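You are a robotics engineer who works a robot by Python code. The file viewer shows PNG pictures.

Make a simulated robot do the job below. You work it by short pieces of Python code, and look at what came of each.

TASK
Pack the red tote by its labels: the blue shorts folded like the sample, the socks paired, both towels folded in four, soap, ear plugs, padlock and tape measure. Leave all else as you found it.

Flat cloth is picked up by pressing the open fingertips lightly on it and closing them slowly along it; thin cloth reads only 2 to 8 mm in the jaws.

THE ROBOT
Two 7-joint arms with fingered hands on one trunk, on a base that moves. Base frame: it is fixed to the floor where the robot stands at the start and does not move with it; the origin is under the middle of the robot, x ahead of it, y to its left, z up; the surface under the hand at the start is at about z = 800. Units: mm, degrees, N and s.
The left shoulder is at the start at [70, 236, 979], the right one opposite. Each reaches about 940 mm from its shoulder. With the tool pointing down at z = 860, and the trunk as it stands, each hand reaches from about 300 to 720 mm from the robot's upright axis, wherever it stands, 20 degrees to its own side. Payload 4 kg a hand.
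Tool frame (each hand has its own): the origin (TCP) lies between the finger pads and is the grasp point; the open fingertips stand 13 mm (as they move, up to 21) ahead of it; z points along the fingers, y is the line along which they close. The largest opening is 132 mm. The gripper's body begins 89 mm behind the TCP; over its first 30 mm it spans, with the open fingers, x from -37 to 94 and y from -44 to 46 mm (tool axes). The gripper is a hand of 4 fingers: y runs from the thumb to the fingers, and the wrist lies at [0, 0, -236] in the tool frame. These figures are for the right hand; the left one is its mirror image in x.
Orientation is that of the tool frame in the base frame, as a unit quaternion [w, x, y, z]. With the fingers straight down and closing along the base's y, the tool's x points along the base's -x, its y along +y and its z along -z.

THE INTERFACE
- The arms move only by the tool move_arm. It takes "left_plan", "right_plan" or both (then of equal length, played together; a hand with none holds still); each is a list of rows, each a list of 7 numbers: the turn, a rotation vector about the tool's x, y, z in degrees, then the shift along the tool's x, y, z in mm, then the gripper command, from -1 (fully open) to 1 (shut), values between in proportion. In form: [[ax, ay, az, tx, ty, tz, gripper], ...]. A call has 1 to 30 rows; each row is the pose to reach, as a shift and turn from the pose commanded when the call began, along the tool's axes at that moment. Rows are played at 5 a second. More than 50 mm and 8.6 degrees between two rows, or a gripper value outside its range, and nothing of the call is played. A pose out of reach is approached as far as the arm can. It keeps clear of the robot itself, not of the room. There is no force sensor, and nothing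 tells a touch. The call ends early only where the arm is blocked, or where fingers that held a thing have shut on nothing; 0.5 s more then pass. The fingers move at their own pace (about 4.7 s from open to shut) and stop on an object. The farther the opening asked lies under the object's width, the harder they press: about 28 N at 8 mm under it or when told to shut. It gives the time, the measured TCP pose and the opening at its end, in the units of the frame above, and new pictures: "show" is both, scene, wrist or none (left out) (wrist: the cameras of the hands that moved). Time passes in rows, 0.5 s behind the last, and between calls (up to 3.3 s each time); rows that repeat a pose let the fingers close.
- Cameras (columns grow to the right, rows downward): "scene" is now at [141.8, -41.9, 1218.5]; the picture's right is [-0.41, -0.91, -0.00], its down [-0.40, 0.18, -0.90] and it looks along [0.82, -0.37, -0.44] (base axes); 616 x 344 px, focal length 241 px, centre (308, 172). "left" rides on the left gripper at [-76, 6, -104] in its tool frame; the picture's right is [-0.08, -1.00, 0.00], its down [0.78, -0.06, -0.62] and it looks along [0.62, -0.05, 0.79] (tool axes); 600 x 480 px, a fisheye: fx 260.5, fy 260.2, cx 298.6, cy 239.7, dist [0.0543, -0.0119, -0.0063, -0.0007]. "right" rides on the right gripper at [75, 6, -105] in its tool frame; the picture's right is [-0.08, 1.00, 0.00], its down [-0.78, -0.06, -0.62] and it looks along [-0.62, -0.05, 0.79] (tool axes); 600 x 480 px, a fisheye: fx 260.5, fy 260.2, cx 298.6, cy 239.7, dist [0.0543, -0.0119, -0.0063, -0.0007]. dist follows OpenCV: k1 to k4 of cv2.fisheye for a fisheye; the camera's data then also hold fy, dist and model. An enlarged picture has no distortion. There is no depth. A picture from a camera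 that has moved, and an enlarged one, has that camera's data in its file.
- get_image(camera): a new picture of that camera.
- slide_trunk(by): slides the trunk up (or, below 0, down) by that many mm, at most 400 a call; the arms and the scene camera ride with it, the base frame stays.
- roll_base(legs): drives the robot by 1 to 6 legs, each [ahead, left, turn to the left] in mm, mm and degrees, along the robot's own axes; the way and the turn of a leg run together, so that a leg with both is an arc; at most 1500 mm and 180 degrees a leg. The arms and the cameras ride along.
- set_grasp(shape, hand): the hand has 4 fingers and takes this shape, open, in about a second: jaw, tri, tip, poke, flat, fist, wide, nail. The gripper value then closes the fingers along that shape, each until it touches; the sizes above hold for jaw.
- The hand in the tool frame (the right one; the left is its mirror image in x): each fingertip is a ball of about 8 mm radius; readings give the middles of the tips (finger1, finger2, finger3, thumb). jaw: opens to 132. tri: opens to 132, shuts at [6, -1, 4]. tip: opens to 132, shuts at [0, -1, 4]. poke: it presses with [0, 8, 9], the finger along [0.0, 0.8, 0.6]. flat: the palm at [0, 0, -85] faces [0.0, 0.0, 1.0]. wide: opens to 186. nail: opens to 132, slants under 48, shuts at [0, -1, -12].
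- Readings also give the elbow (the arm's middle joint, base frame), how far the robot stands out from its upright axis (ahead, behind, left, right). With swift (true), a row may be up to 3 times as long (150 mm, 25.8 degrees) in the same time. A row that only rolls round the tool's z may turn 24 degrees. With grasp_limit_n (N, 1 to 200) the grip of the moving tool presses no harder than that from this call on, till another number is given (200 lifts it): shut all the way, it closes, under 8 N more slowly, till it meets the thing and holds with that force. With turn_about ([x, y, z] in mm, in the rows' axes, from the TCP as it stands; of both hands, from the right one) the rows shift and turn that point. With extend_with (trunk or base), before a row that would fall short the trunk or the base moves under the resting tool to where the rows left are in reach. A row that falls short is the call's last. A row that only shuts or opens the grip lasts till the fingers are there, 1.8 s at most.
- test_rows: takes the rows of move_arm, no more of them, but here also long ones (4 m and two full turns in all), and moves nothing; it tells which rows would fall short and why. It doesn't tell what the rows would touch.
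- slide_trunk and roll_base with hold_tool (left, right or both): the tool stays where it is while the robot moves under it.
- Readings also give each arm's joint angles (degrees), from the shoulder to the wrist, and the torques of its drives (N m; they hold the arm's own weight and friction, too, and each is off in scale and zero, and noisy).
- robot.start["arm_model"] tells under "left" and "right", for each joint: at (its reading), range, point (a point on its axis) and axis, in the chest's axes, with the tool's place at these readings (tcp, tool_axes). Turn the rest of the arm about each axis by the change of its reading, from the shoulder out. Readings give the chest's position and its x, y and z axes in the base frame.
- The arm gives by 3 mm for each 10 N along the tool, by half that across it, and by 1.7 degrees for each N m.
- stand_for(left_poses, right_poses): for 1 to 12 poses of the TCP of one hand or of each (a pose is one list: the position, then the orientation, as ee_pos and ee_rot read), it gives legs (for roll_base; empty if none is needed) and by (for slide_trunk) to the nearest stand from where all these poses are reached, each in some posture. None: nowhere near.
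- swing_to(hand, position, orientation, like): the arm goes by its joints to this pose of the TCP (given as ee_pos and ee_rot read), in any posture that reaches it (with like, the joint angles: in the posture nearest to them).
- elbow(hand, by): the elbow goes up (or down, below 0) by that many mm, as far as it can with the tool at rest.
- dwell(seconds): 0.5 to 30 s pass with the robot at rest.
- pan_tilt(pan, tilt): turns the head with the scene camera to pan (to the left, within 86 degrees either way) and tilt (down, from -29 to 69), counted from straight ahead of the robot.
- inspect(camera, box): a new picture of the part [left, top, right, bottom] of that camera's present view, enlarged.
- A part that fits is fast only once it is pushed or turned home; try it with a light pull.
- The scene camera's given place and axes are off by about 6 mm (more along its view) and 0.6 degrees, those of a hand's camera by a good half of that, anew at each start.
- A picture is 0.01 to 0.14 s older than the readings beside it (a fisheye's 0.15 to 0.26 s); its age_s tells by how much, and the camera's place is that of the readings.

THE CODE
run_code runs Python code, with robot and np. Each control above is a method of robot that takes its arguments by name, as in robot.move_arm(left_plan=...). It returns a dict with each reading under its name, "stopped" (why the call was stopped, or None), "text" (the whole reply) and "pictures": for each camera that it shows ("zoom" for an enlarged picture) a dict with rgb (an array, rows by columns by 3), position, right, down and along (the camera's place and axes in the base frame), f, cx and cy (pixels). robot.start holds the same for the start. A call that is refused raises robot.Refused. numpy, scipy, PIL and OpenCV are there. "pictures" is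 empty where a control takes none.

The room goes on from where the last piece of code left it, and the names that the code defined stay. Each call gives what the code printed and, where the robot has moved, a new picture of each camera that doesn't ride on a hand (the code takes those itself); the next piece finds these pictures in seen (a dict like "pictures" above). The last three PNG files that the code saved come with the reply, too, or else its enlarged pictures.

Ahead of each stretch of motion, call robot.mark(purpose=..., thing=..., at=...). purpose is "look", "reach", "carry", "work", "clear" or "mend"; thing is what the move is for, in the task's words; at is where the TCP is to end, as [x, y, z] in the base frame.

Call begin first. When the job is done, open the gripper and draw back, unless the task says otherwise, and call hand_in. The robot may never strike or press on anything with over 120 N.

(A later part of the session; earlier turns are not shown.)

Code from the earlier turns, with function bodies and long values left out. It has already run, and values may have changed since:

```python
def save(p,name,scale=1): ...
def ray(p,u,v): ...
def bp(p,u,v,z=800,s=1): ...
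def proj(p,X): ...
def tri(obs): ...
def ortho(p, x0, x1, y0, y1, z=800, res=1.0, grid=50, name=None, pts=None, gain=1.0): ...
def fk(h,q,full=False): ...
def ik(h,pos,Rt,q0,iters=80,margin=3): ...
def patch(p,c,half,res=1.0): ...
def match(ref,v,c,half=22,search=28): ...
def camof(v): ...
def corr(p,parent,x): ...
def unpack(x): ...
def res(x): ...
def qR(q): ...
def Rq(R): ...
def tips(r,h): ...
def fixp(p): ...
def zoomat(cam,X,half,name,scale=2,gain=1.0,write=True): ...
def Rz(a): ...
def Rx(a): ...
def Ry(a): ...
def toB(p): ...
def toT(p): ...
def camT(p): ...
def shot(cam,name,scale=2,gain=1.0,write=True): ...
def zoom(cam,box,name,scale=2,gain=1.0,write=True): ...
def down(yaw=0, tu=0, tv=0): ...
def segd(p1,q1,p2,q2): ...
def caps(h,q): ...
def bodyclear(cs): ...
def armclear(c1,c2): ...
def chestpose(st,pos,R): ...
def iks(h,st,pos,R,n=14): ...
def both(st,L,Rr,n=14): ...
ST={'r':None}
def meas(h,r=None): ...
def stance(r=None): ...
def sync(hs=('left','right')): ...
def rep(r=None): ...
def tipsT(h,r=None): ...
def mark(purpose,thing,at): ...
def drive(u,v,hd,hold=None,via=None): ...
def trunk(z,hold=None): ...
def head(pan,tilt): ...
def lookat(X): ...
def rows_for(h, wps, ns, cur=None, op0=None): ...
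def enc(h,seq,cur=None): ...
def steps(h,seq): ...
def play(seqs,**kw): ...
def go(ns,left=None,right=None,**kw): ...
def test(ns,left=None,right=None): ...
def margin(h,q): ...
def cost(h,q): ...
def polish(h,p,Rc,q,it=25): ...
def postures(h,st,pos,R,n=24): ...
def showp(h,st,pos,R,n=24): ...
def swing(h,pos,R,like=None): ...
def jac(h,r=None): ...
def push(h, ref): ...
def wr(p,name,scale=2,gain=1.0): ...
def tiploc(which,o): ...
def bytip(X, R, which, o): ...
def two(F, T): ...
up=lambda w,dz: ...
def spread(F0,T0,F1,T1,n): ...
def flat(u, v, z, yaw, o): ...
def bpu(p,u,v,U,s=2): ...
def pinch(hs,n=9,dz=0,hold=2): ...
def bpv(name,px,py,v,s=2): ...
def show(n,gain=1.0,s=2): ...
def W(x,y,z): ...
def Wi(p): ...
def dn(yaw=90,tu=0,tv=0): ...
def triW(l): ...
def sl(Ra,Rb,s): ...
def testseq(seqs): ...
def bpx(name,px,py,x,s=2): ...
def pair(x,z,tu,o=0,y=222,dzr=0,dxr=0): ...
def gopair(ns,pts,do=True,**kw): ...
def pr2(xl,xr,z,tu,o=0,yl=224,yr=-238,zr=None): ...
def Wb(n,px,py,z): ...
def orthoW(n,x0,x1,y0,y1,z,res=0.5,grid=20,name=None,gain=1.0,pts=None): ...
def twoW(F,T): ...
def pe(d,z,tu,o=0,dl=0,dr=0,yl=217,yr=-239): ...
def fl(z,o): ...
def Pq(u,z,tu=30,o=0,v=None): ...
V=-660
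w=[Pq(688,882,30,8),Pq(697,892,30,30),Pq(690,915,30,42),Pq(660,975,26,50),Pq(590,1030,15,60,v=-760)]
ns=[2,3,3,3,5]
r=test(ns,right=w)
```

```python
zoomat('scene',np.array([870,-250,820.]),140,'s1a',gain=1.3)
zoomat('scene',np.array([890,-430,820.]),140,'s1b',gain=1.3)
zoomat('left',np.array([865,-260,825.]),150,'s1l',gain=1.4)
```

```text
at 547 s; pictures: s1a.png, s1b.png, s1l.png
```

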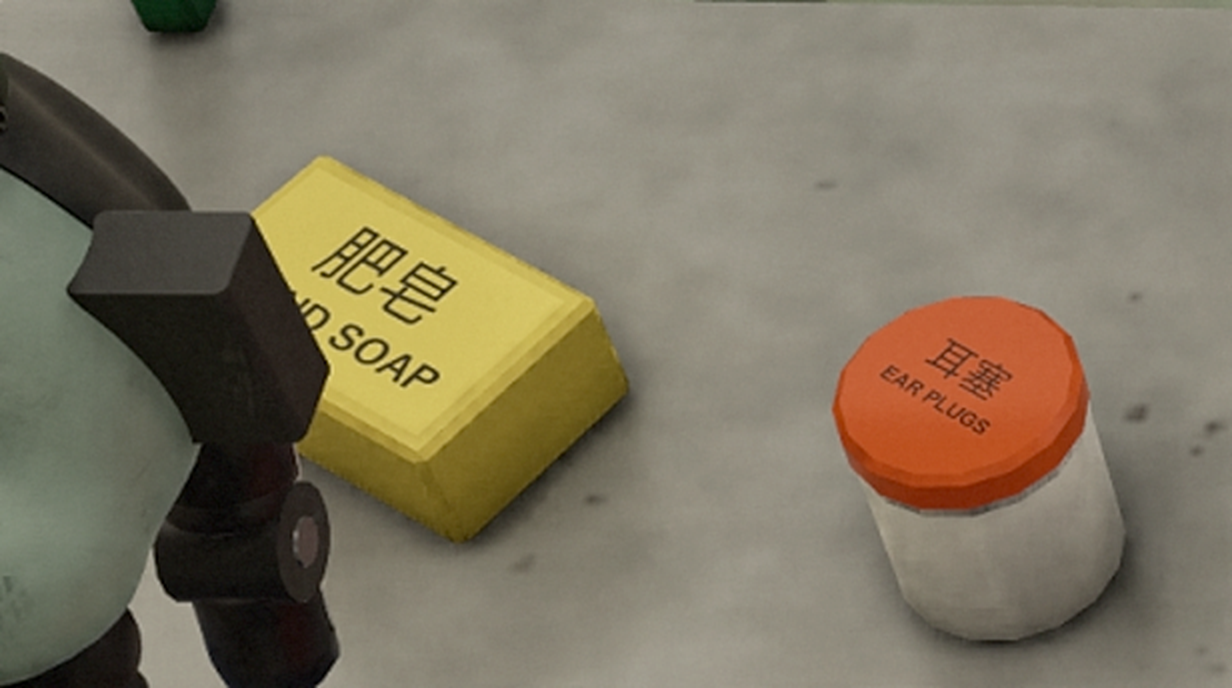

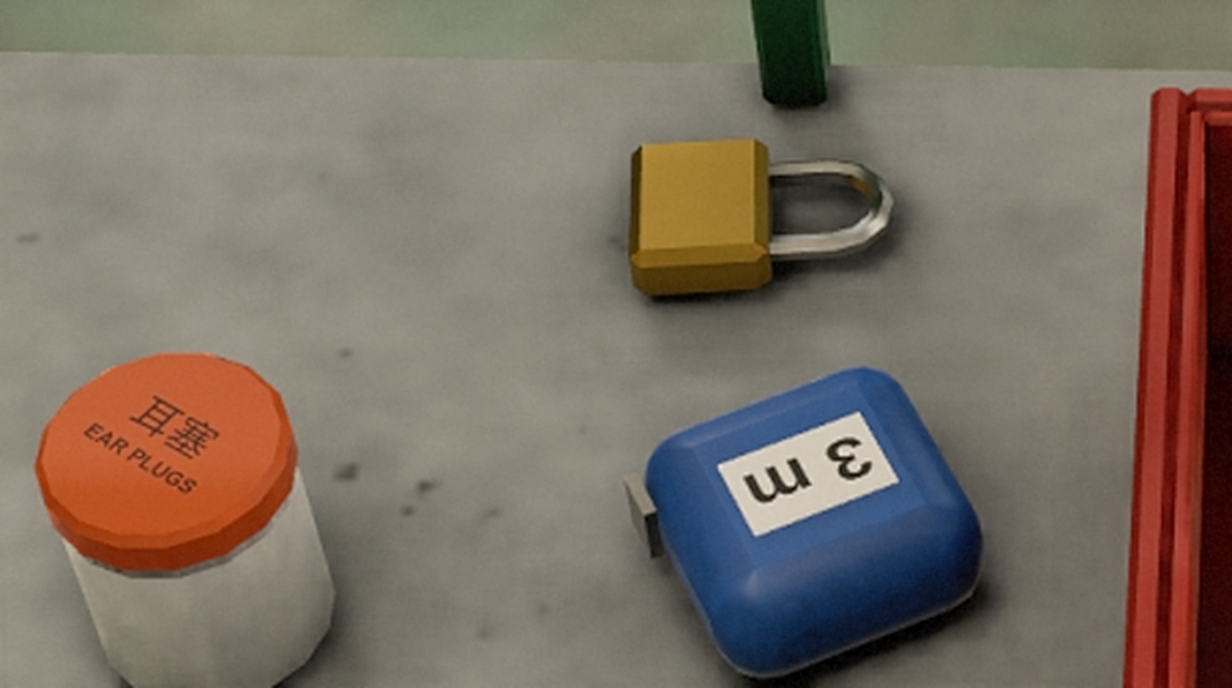

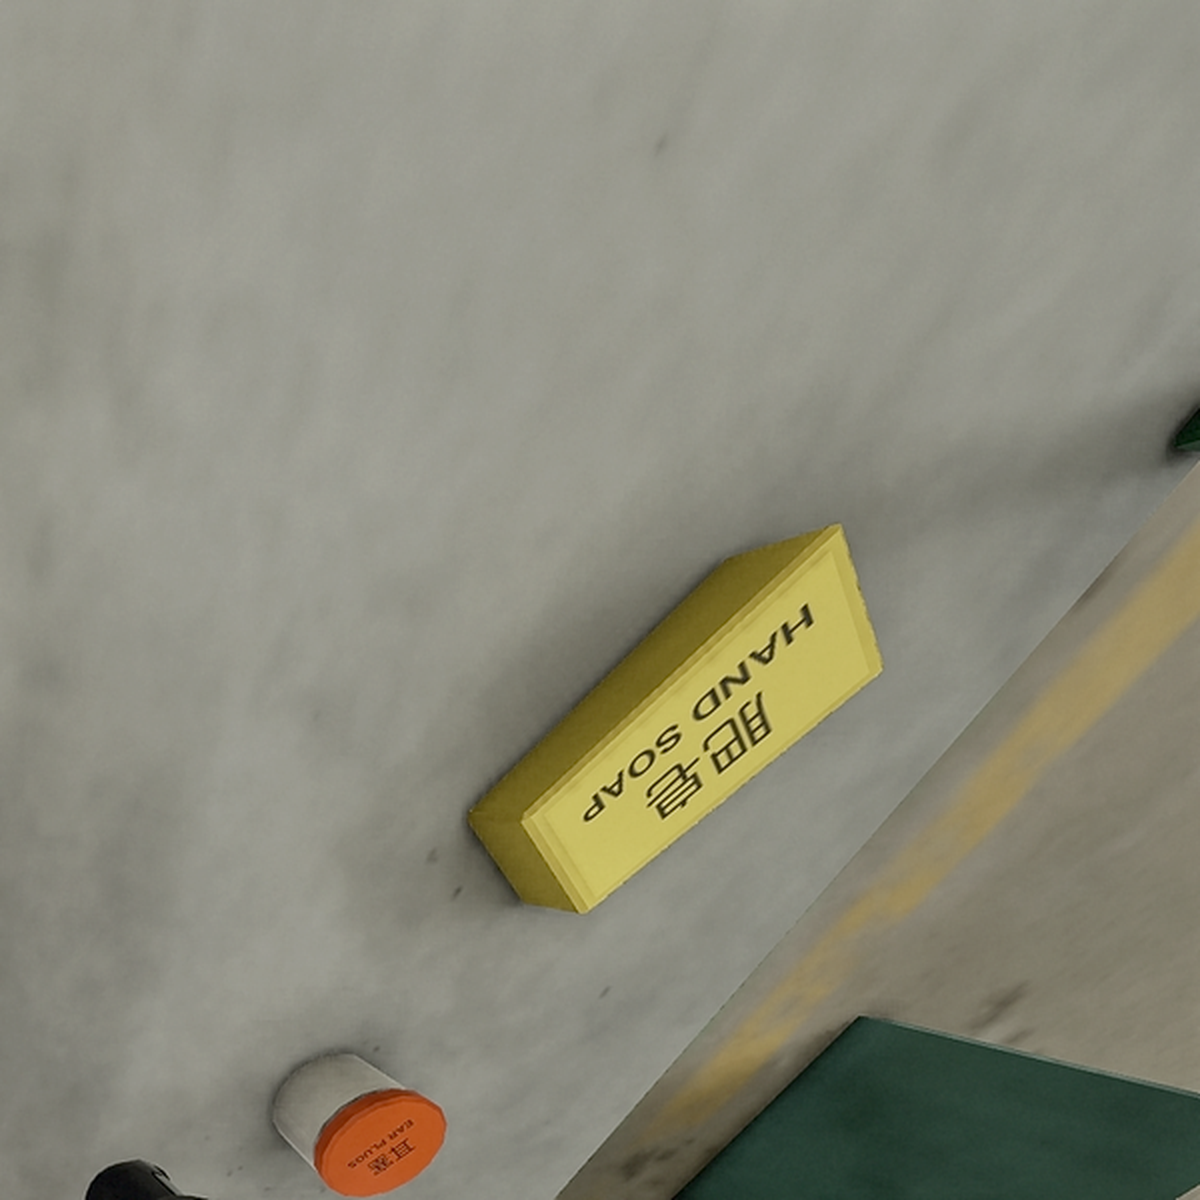

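```python
print('soap top corners')
for a,b in [((425,460),(524,820)),((595,300),(583,910)),((322,157),(880,670))]:
    print(tri([('s1a',*a,2),('s1l',*b,2)]))
print('soap bottom', tri([('s1a',458,543,2),('s1l',468,818,2)]), bp('s1a',458,543,801,2), bp('s1a',630,390,801,2), bp('s1l',468,818,801,2),bp('s1l',727,560,801,2))
print('jar top centre', tri([('s1a',962,386,2),('s1l',388,1148,2)]))
zoomat('left',np.array([920,-440,815.]),70,'s1m',gain=1.4)
ortho('s1a',780,940,-380,-120,z=834,res=0.3,grid=20,name='s1ao')
ortho('s1b',790,1010,-560,-380,z=819,res=0.25,grid=20,name='s1bo')
```

```text
soap top corners
(array([ 834.2, -215.9,  832.4]), [2.6, 2.6])
(array([ 881.9, -241.2,  830.7]), [1.8, 1.8])
(array([ 920.3, -167.1,  835.8]), [1.9, 1.9])
soap bottom (array([ 830.9, -216.3,  806.1]), [3.0, 3.0]) [ 831.  -214.4  801. ] [ 876.7 -242.8  801. ] [ 838.1 -216.2  801. ] [ 879.7 -139.6  801. ]
jar top centre (array([ 838.6, -341.1,  858.3]), [3.5, 3.5])
at 547 s; pictures: s1m.png, s1ao.png, s1bo.png
```

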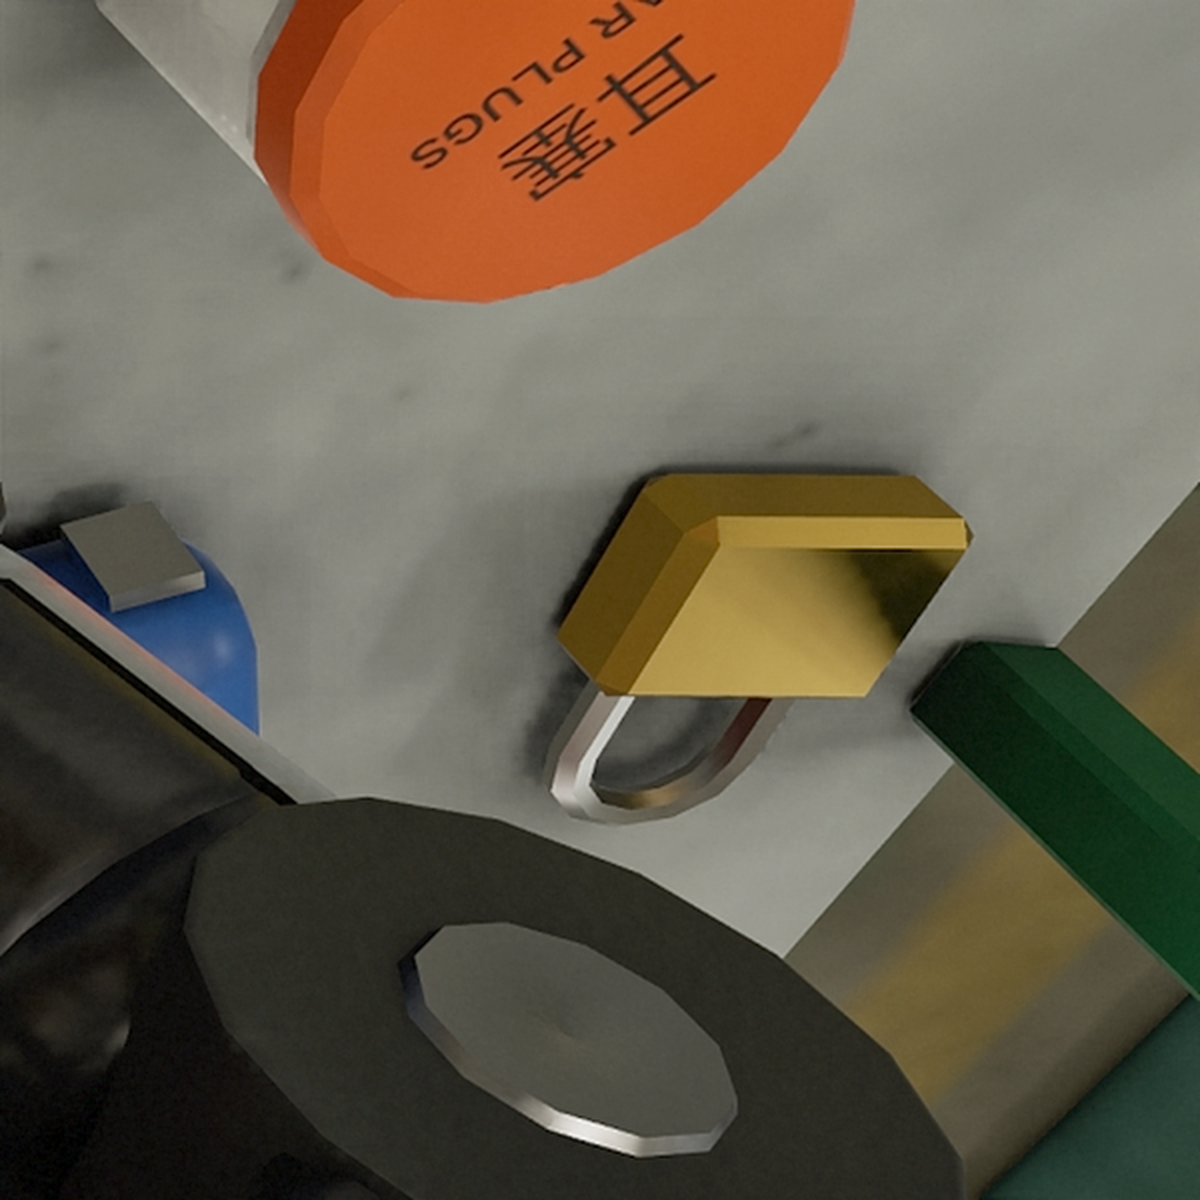

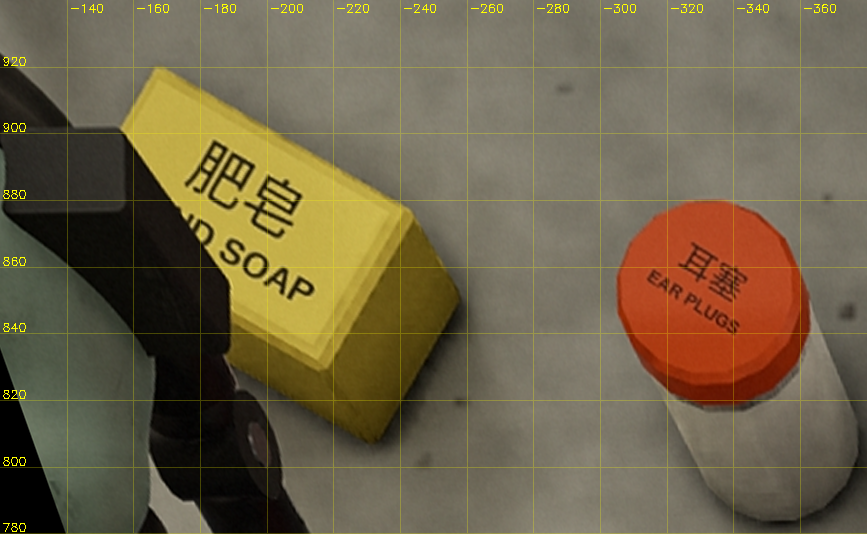

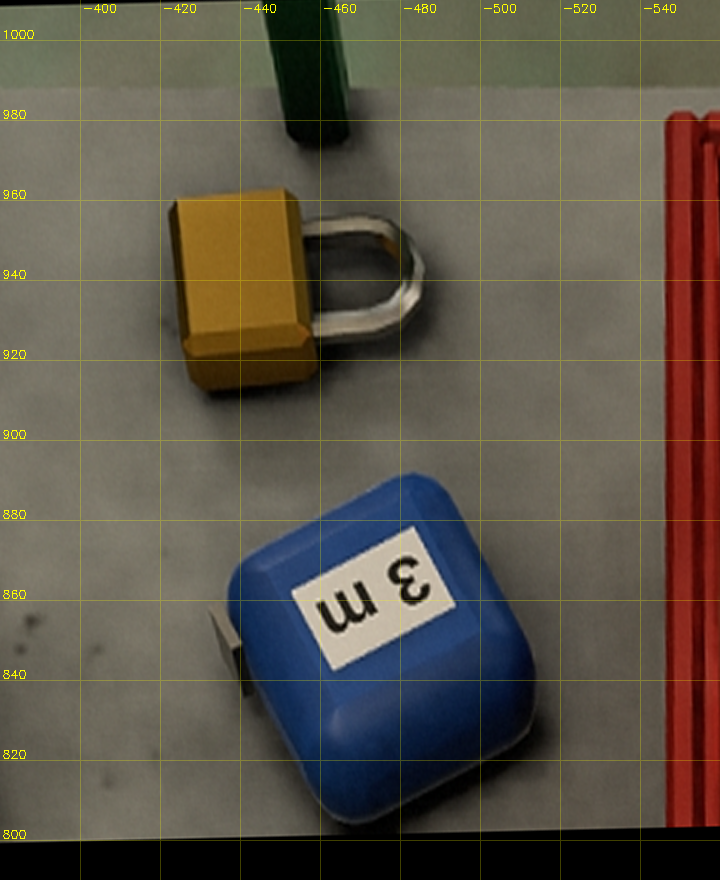

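```python
print('board bottom right',tri([('g4',566,245,2),('gl4',1048,665,2)]))
print('board top right',tri([('g4',568,180,2),('gr7',457,675,2)]), 'bottom right', tri([('g4',566,245,2),('gr8',238,612,2)]))
print('post foot',tri([('s1b',795,107,2),('s1m',935,678,2)]), bp('s1b',765,103,801,2), bp('s1b',828,103,801,2))
for a,b in [((640,248),(720,548)),((755,243),(630,695)),((643,145),(965,550)),((755,140),(866,695))]:
    print('padlock top',tri([('s1b',*a,2),('s1m',*b,2)]))
st=(179,-330,0,1316)
for tu in (0,7):
    print('soap tu',tu); showp('left',st,np.array([877,-191.5,824.]),down(62.4,tu))
    print('jar tu',tu); showp('right',st,np.array([838.6,-341,843.]),down(90,tu))
st=(105,-760,-30,1316)
print('place'); 
showp('left',st,np.array([560,-975,828.]),down(90,0)); showp('right',st,np.array([560,-1058,847.]),down(90,0))
showp('left',st,np.array([410,-970,820.]),down(90,0)); showp('right',st,np.array([410,-1052,828.]),down(90,0))
```

```text
board bottom right (array([ 981.1, -476.5,  969.7]), [1.6, 1.6])
board top right (array([ 993.6, -488.8, 1090.3]), [2.0, 2.0]) bottom right (array([ 995.5, -474.2,  955.3]), [0.8, 0.8])
post foot (array([ 994. , -455.8,  803.4]), [4.1, 4.1]) [ 991.9 -449.1  801. ] [ 992.3 -464.8  801. ]
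padlock top (array([ 932.9, -426.3,  817.5]), [3.4, 3.4])
padlock top (array([ 935.8, -453.2,  817.4]), [3.9, 3.9])
padlock top (array([ 966.2, -422.9,  817.6]), [3.5, 3.5])
padlock top (array([ 969.4, -449.6,  817.2]), [4.0, 4.0])
soap tu 0
   left [51, -10, -5, 33, 27, -84, 137] margin 12 body 136 elbow [ 352.  173. -190.]
jar tu 0
   right [55, -11, -15, 28, -50, -81, -113] margin 11 body 144 elbow [ 364. -160. -166.]
   right [51, -22, -11, 31, 47, -83, 157] margin 0 body 117 elbow [ 337.  -98. -174.]
   right [77, -19, 138, 12, 58, 45, 77] margin 3 body 168 elbow [ 388. -140.  -99.]
   right [81, -18, -145, 23, -54, 41, -31] margin 2 body 164 elbow [ 385. -111.  -75.]
soap tu 7
   left [54, 3, -23, 34, -58, -68, -138] margin 25 body 167 elbow [ 366.  243. -180.]
   left [79, 2, -117, 32, -59, 12, -80] margin 24 body 177 elbow [407. 224. -79.]
   left [42, -9, -8, 49, 27, -84, 137] margin 13 body 117 elbow [ 319.  177. -234.]
   left [73, -20, 90, 24, 66, -1, 59] margin 3 body 170 elbow [390. 149. -98.]
jar tu 7
   right [47, -8, -19, 45, -52, -83, -108] margin 14 body 126 elbow [ 338. -173. -210.]
   right [81, -7, -116, 38, -63, 8, -40] margin 16 body 175 elbow [ 403. -165.  -65.]
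   right [42, -20, -18, 46, 50, -83, 156] margin 2 body 98 elbow [ 308. -106. -217.]
place
   left [87, 10, -120, 85, -60, 0, 16] margin 24 body 177 elbow [413. 269. -32.]
   left [15, -5, -27, 91, 10, -107, -132] margin 8 body 114 elbow [ 185.  194. -325.]
   right [88, 7, -119, 76, -61, 5, -49] margin 22 body 175 elbow [ 415. -247.  -24.]
   right [26, -4, -36, 80, 40, -109, 146] margin 6 body 107 elbow [ 244. -190. -297.]
   right [22, -16, -5, 80, -42, -109, -158] margin 6 body 92 elbow [ 221. -135. -296.]
   left [85, 0, -120, 101, -61, -10, 39] margin 22 body 163 elbow [412. 213. -44.]
   left [5, 0, -46, 105, 12, -109, -115] margin 6 body 107 elbow [ 121.  215. -344.]
   right [86, 23, -120, 108, -61, -13, -37] margin 22 body 175 elbow [ 396. -346.  -36.]
   right [6, 12, -38, 111, 36, -112, 154] margin 2 body 116 elbow [ 129. -286. -339.]
at 547 s; pictures: none, as the robot has not moved
```

```python
Gs=np.array([877,-191.5,823.]); Rs=down(62.4,10)
Gj=np.array([838.6,-341,838.]); Rj=down(90,10)
mark('reach','soap',Gs)
drive(178,-330,0); sync(); rep()
L=[(np.array([790,-150,940.]),down(74,8),72),(Gs-Rs[:,2]*50,Rs,78)]
Rr=[(np.array([670,-490,990.]),down(90,12),70),(np.array([760,-470,950.]),Rj,80)]
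r=test([6,6],left=L,right=Rr); print(r['text'][:300])
if 'short' not in r['text']:
    go([6,6],left=L,right=Rr,grasp_limit_n=8); rep()
    shot('left','s2l',gain=1.3); shot('right','s2r',gain=1.3,write=False)
    ortho('s2l',800,960,-270,-110,z=833,res=0.25,grid=20,name='s2lo',gain=1.2)
    shot('scene','s2')
```

```text
t 549.1 stopped None stance [ 181.1 -322.9   -0.3 1315.4]
 left [ 631.8  -50.5 1009.9] open 55.8 d=[0. 0. 0.] dR=[0. 0. 0.] q [113, 54, -118, 121, -76, 7, -25] tq [15.0, -3.2, 8.2, -1.1]
 right [ 586.5 -514.5 1029.8] open 59.4 d=[0. 0. 0.] dR=[0. 0. 0.] q [117, 43, -117, 143, -72, -9, 7] tq [17.3, -1.4, 8.2, -0.8]
left max step [40.2  3.5]
right max step [17.1  0.7]
every row is in reach
left fingertips at the last pose, as now bent (base frame): [[859.0, -88.0, 864.0], [849.0, -109.0, 862.0], [841.0, -130.0, 860.0], [915.0, -138.0, 875.0]]
right fingertips at the last pose, as now bent (base frame): [[760.0, -436.0, 938.0], [758.0, -413.0, 938.0], [757.0, -390.0, 937.0], [835.0, -407.0, 953.0]]
every row is in reach
left fingertips at the last pose, as now bent (base frame): [[859.0, -88.0, 864.0], [849.0, -109.0, 862.0], [841.0, -130.0, 860.0], [915.0, -138.0, 875.0]]
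right fingertips at the last pose, as now bent (base frame): [[760.0, -436.0, 938.0], [758.0, -413.0, 938.0], [757.0, -390
t 552.5 stopped None stance [ 181.1 -323.    -0.3 1315.3]
 left [ 869.  -192.5  871.6] open 76.6 d=[ 0.7 -1.  -0.6] dR=[-0.2 -0.1 -0. ] q [91, 12, -124, 61, -54, 8, -63] tq [23.9, -0.4, 6.8, -2.8]
 right [ 760.6 -471.1  949. ] open 79.0 d=[ 0.6 -1.1 -1. ] dR=[ 0.  -0.1  0.1] q [102, 26, -118, 97, -62, -2, -20] tq [25.0, 0.6, 11.0, -1.8]
at 553 s; pictures: scene, s2l.png, s2lo.png, s2.png
```

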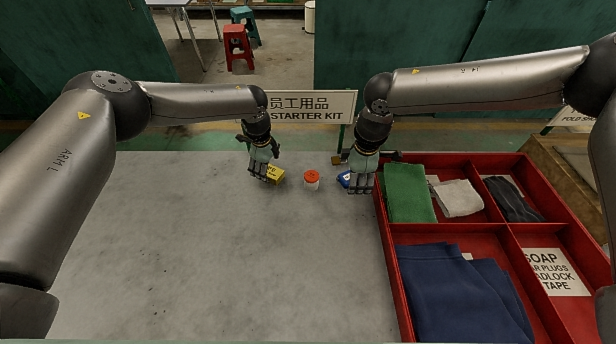

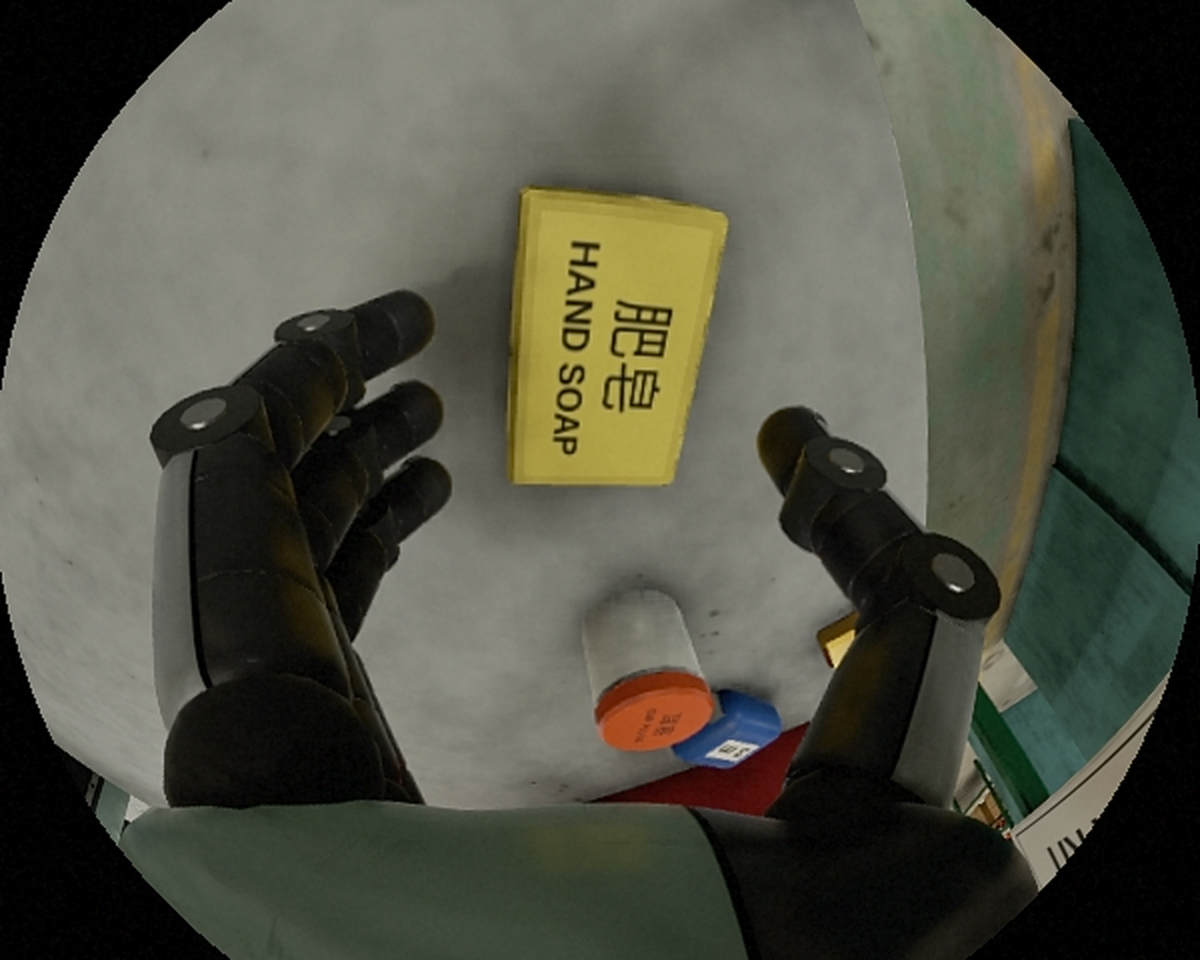

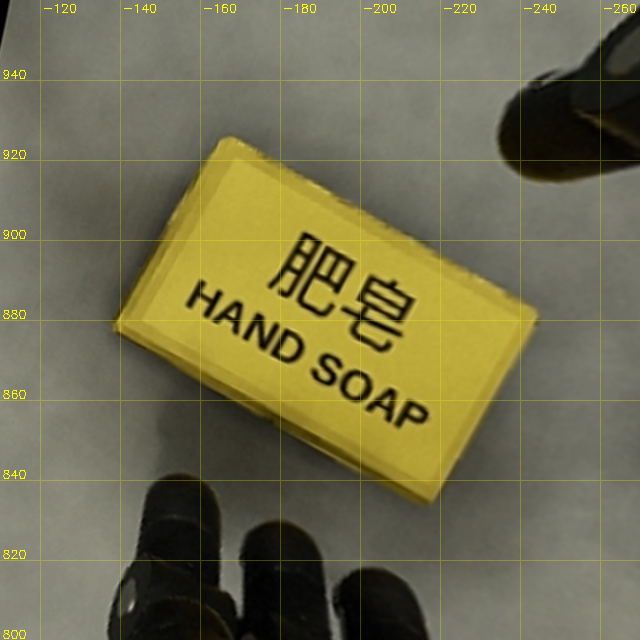

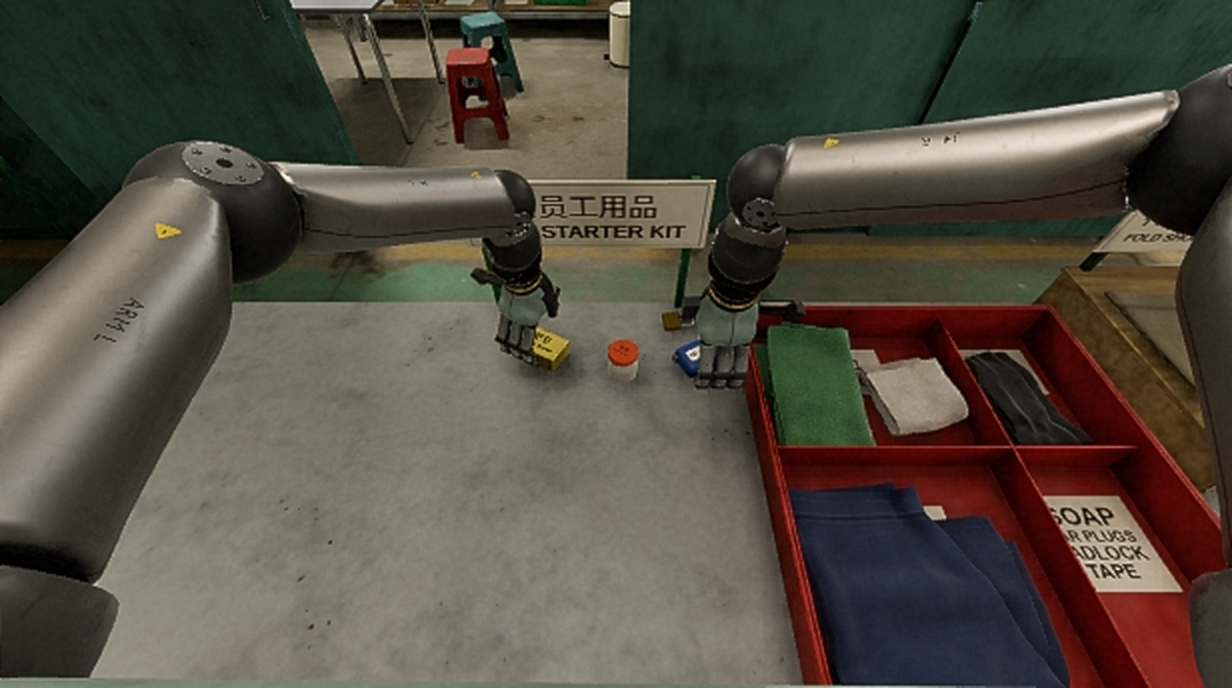

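```python
Gs=np.array([879.5,-191,823.]); Rs=down(61,7)
r=test([4],left=[(Gs,Rs,76)]); print(r['text'][:300])
if 'short' not in r['text']:
    go([4,4,3],left=[(Gs,Rs,74),(Gs,Rs,50),(Gs,Rs,42)],grasp_limit_n=8); rep(); print(tipsT('left'))
    shot('left','s3l',gain=1.3)
    ortho('s2r',780,900,-400,-280,z=858,res=0.25,grid=20,name='s2ro',gain=1.2)
```

```text
left max step [15.2  1. ]
every row is in reach
left fingertips at the last pose, as now bent (base frame): [[860.0, -81.0, 814.0], [851.0, -102.0, 813.0], [842.0, -123.0, 812.0], [936.0, -142.0, 825.0]]
every row is in reach
left fingertips at the last pose, as now bent (base frame): [[860.0, -81.0, 814.0], [851.0, -102.0, 813.0], [842.0, -123.0, 812.0], [936.0, -142.0, 825.0]]
t 556.4 stopped None stance [ 181.1 -323.    -0.3 1315.3]
 left [ 879.8 -191.5  822.6] open 52.8 d=[ 0.3 -0.5 -0.4] dR=[ 0.1 -0.1  0. ] q [84, 5, -128, 44, -52, 17, -70] tq [24.5, -0.1, 4.5, -3.7]
 right [ 760.4 -471.2  949.5] open 79.0 d=[ 0.4 -1.2 -0.5] dR=[ 0.  -0.1  0.1] q [102, 26, -118, 97, -62, -2, -20] tq [25.5, 0.5, 10.9, -1.3]
[[ 860.  -153.4  815.1]
 [ 849.2 -173.7  814.6]
 [ 838.  -194.2  813. ]
 [ 909.8 -207.9  822.9]]
at 556 s; pictures: scene, s3l.png, s2ro.png
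```

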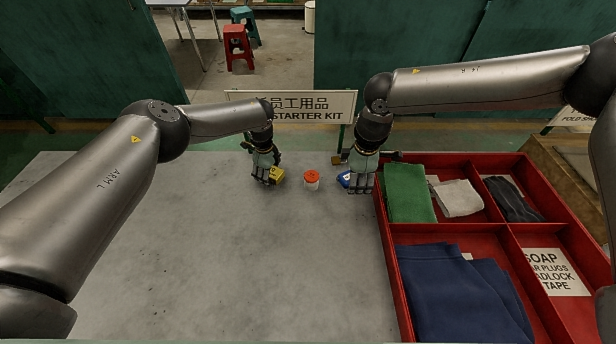

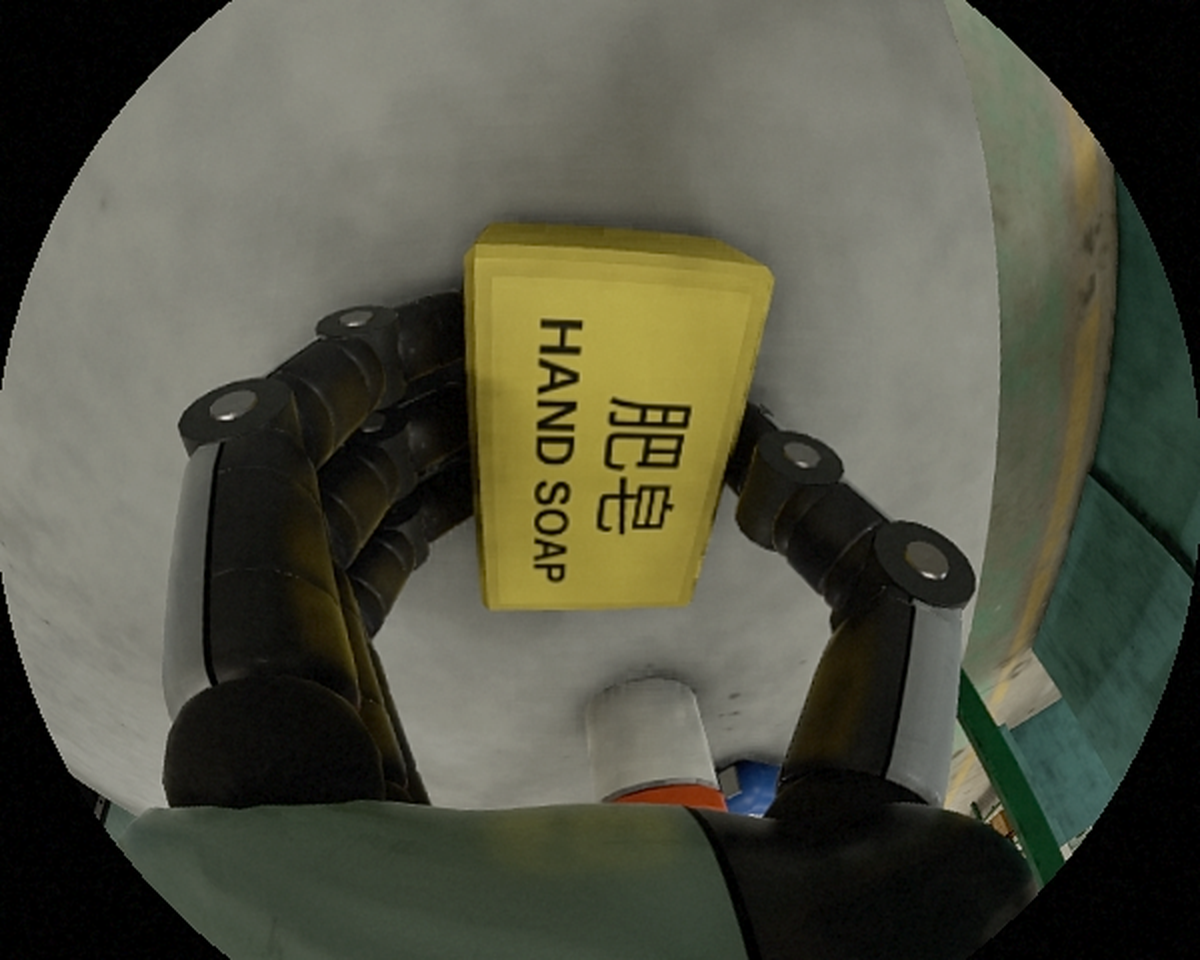

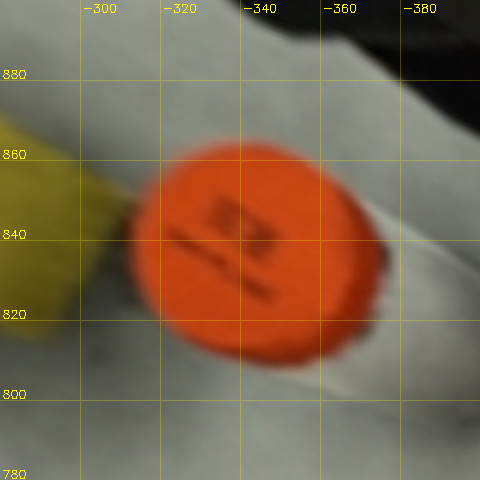

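```python
assert np.allclose(Rz(90)@[1,0,0],[0,1,0])
Rsc=Rz(59)@Rs
Gj=np.array([838,-340,838.]); Rj=down(90,8)
L=[(Gs+[-4,0,40],Rs,42),(np.array([790,-140,935.]),Rz(25)@Rs,42),(np.array([690,-130,975.]),Rsc,42)]
Rr=[(np.array([765,-462,948.]),down(90,10),80),(np.array([803,-395,930.]),down(90,9),80),(Gj-Rj[:,2]*52,Rj,80)]
ns=[3,5,6]
r=test(ns,left=L,right=Rr); print(r['text'][:120])
if 'short' not in r['text']:
    mark('reach','ear plugs (left hand carries the soap)',Gj)
    go(ns,left=L,right=Rr,grasp_limit_n=8); rep()
    shot('right','s4r',gain=1.3); shot('left','s4l',gain=1.3)
    ortho('s4r',780,900,-400,-280,z=858,res=0.25,grid=20,name='s4ro',gain=1.2)
```

```text
left max step [29.7  6.6]
right max step [19.1  0.3]
every row is in reach
left fingertips at the last pose, as now bent (base frame): [[656.0, -77.0, 968.0], [669.0, -96.0, 966.0], [682.0, -115.0, 965.0], [726.0, -57.0, 976.0]]
right fingertips at the last pose, as now bent (base frame): [[810.0, -301.0, 878.0], [809.0, -278.0, 878.0], [807.0, -255.0, 877.0], [904.0, -271.0, 893.0]]
every row is in reach
left fingertips at the last pose, as now bent (base frame): [[656.0, -77.0, 968.0], [669.0, -96.0,
t 560.4 stopped None stance [ 181.1 -322.9   -0.3 1315.3]
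 left [ 690.1 -130.   974.7] open 52.8 d=[ 0.1 -0.  -0.3] dR=[ 0.   0.2 -0. ] q [107, 33, -118, 109, -72, 2, 14] tq [18.9, -1.1, 8.3, -1.5]
 right [ 831.5 -341.2  889.4] open 79.0 d=[ 0.7 -1.2 -0.1] dR=[ 0.  -0.1 -0. ] q [92, -1, -120, 59, -60, 9, -26] tq [28.8, 1.3, 8.8, -2.7]
at 560 s; pictures: scene, s4r.png, s4l.png, s4ro.png
```

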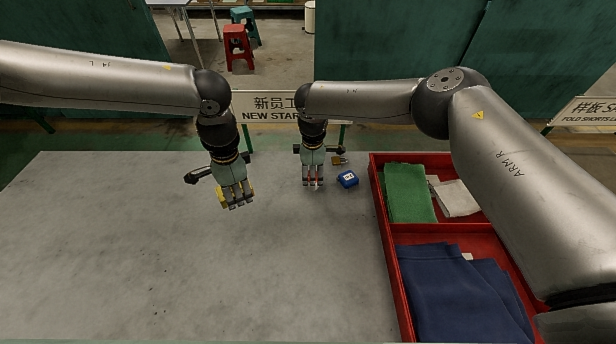

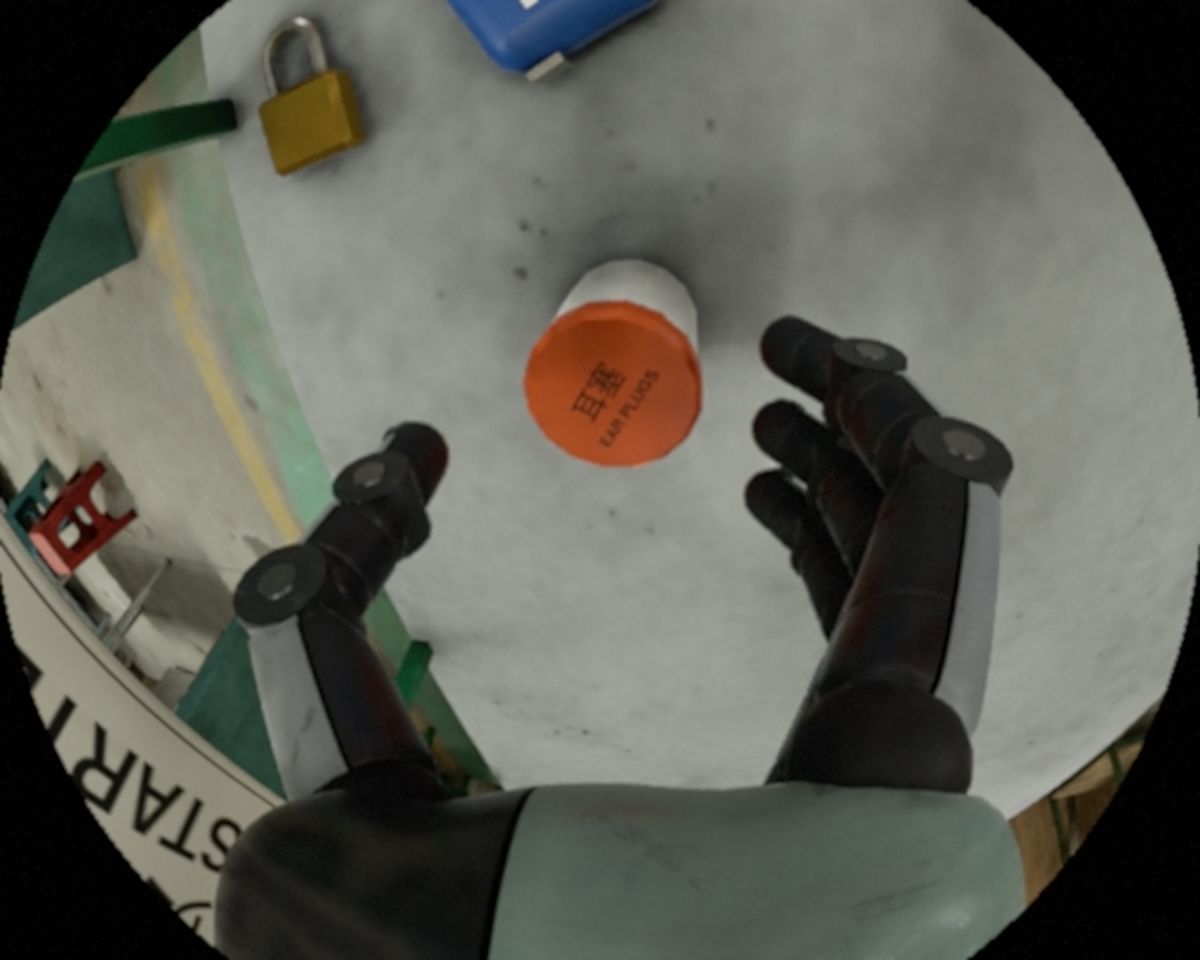

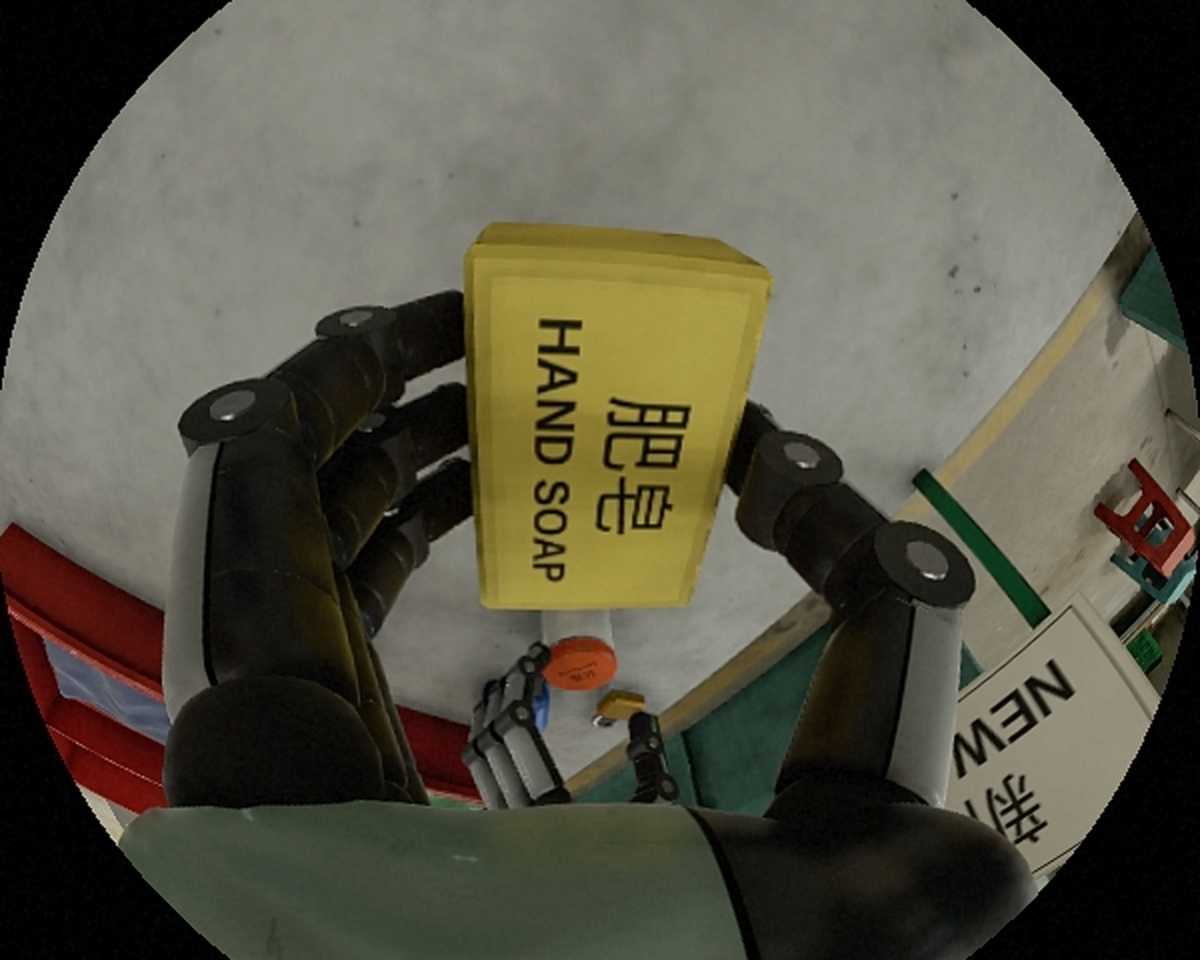

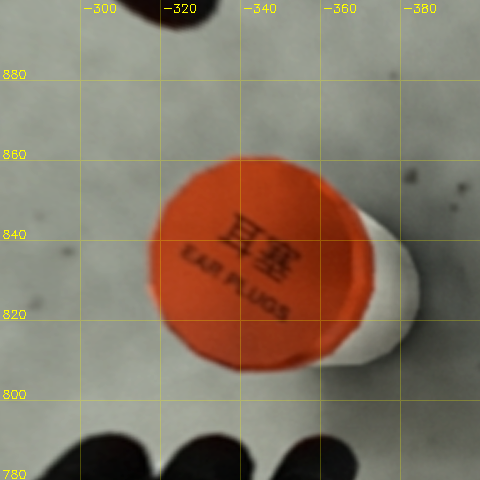

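```python
print(tri([('s4r',613,390,2),('s1a',962,386,2)]))
Gj=np.array([835.5,-341.5,834.])
r=test([4],right=[(Gj,Rj,78)]); print(r['text'][:60])
if 'short' not in r['text']:
    go([4,4,3],right=[(Gj,Rj,76),(Gj,Rj,50),(Gj,Rj,42)],grasp_limit_n=8); rep(); print(tipsT('right'))
    shot('right','s5r',gain=1.3)
    ortho('s4r',800,1010,-540,-380,z=816,res=0.25,grid=20,name='s4rp',gain=1.2)
```

```text
(array([ 833.9, -343.5,  857.3]), [1.6, 1.6])
right max step [16.8  0. ]
every row is in reach
right fingertips at the last pose, as now bent (base frame): [[815.0, -302.0, 822.0], [814.0, -279.0, 823.0], [812.0, -256.0, 822.0], [909.0, -272.0, 837.0]]
every row is in reach
right fingertips at the last pose, as 
t 564.7 stopped None stance [ 181.1 -323.    -0.3 1315.3]
 left [ 690.  -129.8  974.7] open 52.8 d=[ 0.   0.2 -0.3] dR=[ 0.   0.2 -0. ] q [107, 33, -118, 109, -72, 2, 14] tq [19.0, -1.1, 8.3, -1.6]
 right [ 836.  -342.3  834.2] open 44.2 d=[ 0.5 -0.8  0.2] dR=[ 0.  -0.1 -0.1] q [85, -4, -124, 49, -56, 10, -29] tq [28.4, 0.8, 7.3, -3.0]
[[ 808.7 -365.4  825.5]
 [ 802.  -341.6  823.7]
 [ 808.1 -319.1  824.9]
 [ 866.1 -343.3  835.4]]
at 565 s; pictures: scene, s5r.png, s4rp.png
```

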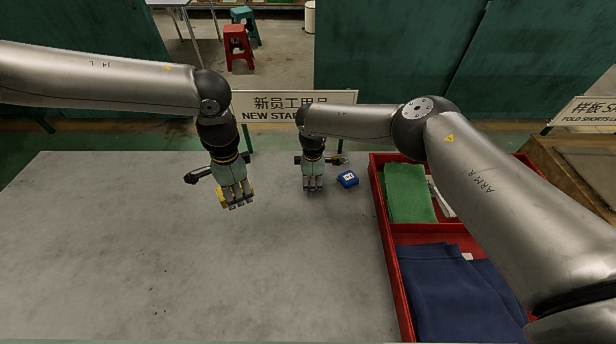

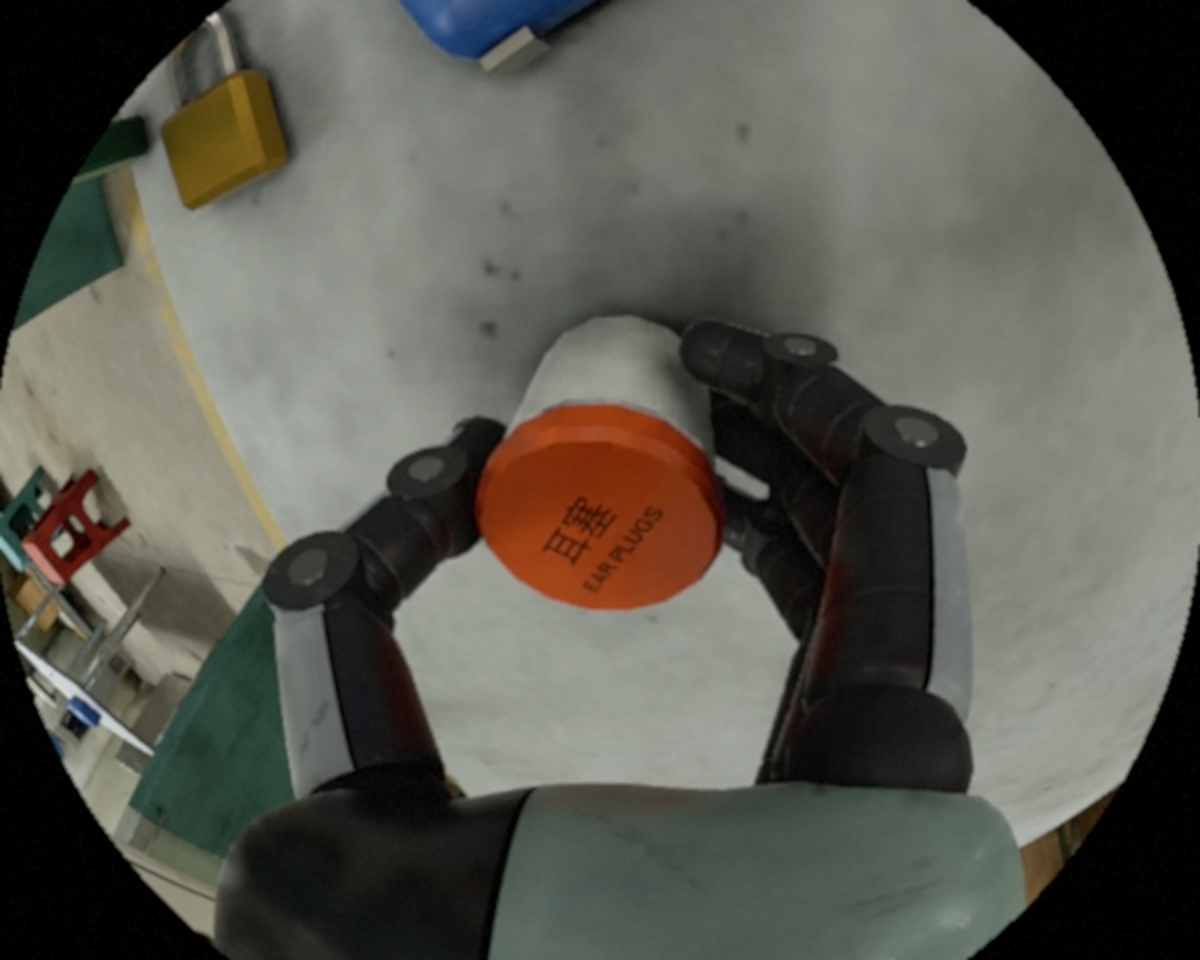

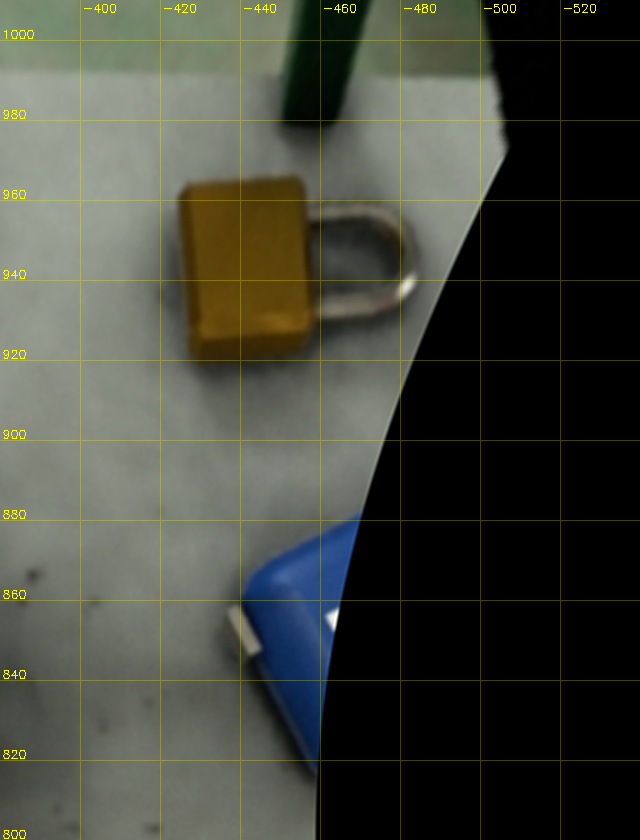

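```python
mark('carry','soap and ear plugs to their compartment',np.array([560,-975,828.]))
Rjc=Rz(28)@Rj
Rr=[(Gj+[-3,0,40],Rj,38),(np.array([780,-390,935.]),Rz(12)@Rj,38),(np.array([710,-460,985.]),Rjc,38)]
ns=[3,4,4]
r=test(ns,right=Rr)
if 'short' not in r['text']:
    go(ns,right=Rr,grasp_limit_n=8); rep()
    shot('right','s6r',gain=1.3,write=False)
    if ST['r']['stopped'] is None:
        drive(105,-760,-30); sync(); rep()
        shot('scene','s7'); shot('right','s7r',gain=1.3); shot('left','s7l',gain=1.3)
```

```text
right max step [29.8  4.4]
every row is in reach
right fingertips at the last pose, as now bent (base frame): [[734.0, -438.0, 976.0], [716.0, -422.0, 975.0], [708.0, -400.0, 976.0], [770.0, -388.0, 986.0]]
t 568.1 stopped None stance [ 181.1 -323.    -0.3 1315.6]
 left [ 690.4 -131.6  975.3] open 52.4 d=[ 0.4 -1.6  0.3] dR=[ 0.1  0.2 -0. ] q [107, 33, -118, 109, -72, 2, 14] tq [19.1, -1.2, 8.2, -1.8]
 right [ 710.1 -460.8  985.4] open 43.4 d=[ 0.1 -0.8  0.4] dR=[0.1 0.2 0.1] q [110, 30, -121, 109, -60, 4, -42] tq [23.1, 0.1, 10.4, -2.0]
t 570.9 stopped None stance [ 105.1 -765.1  -29.9 1315.5]
 left [ 644.5 -846.2  974.8] open 52.4 d=[0. 0. 0.] dR=[0. 0. 0.] q [107, 33, -118, 109, -72, 2, 14] tq [18.9, -2.0, 9.0, -1.6]
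 right [  498.2 -1142.4   985.5] open 43.2 d=[0. 0. 0.] dR=[0. 0. 0.] q [110, 30, -121, 109, -60, 4, -42] tq [23.9, 1.3, 10.4, -2.3]
at 571 s; pictures: scene, s7.png, s7r.png, s7l.png
```

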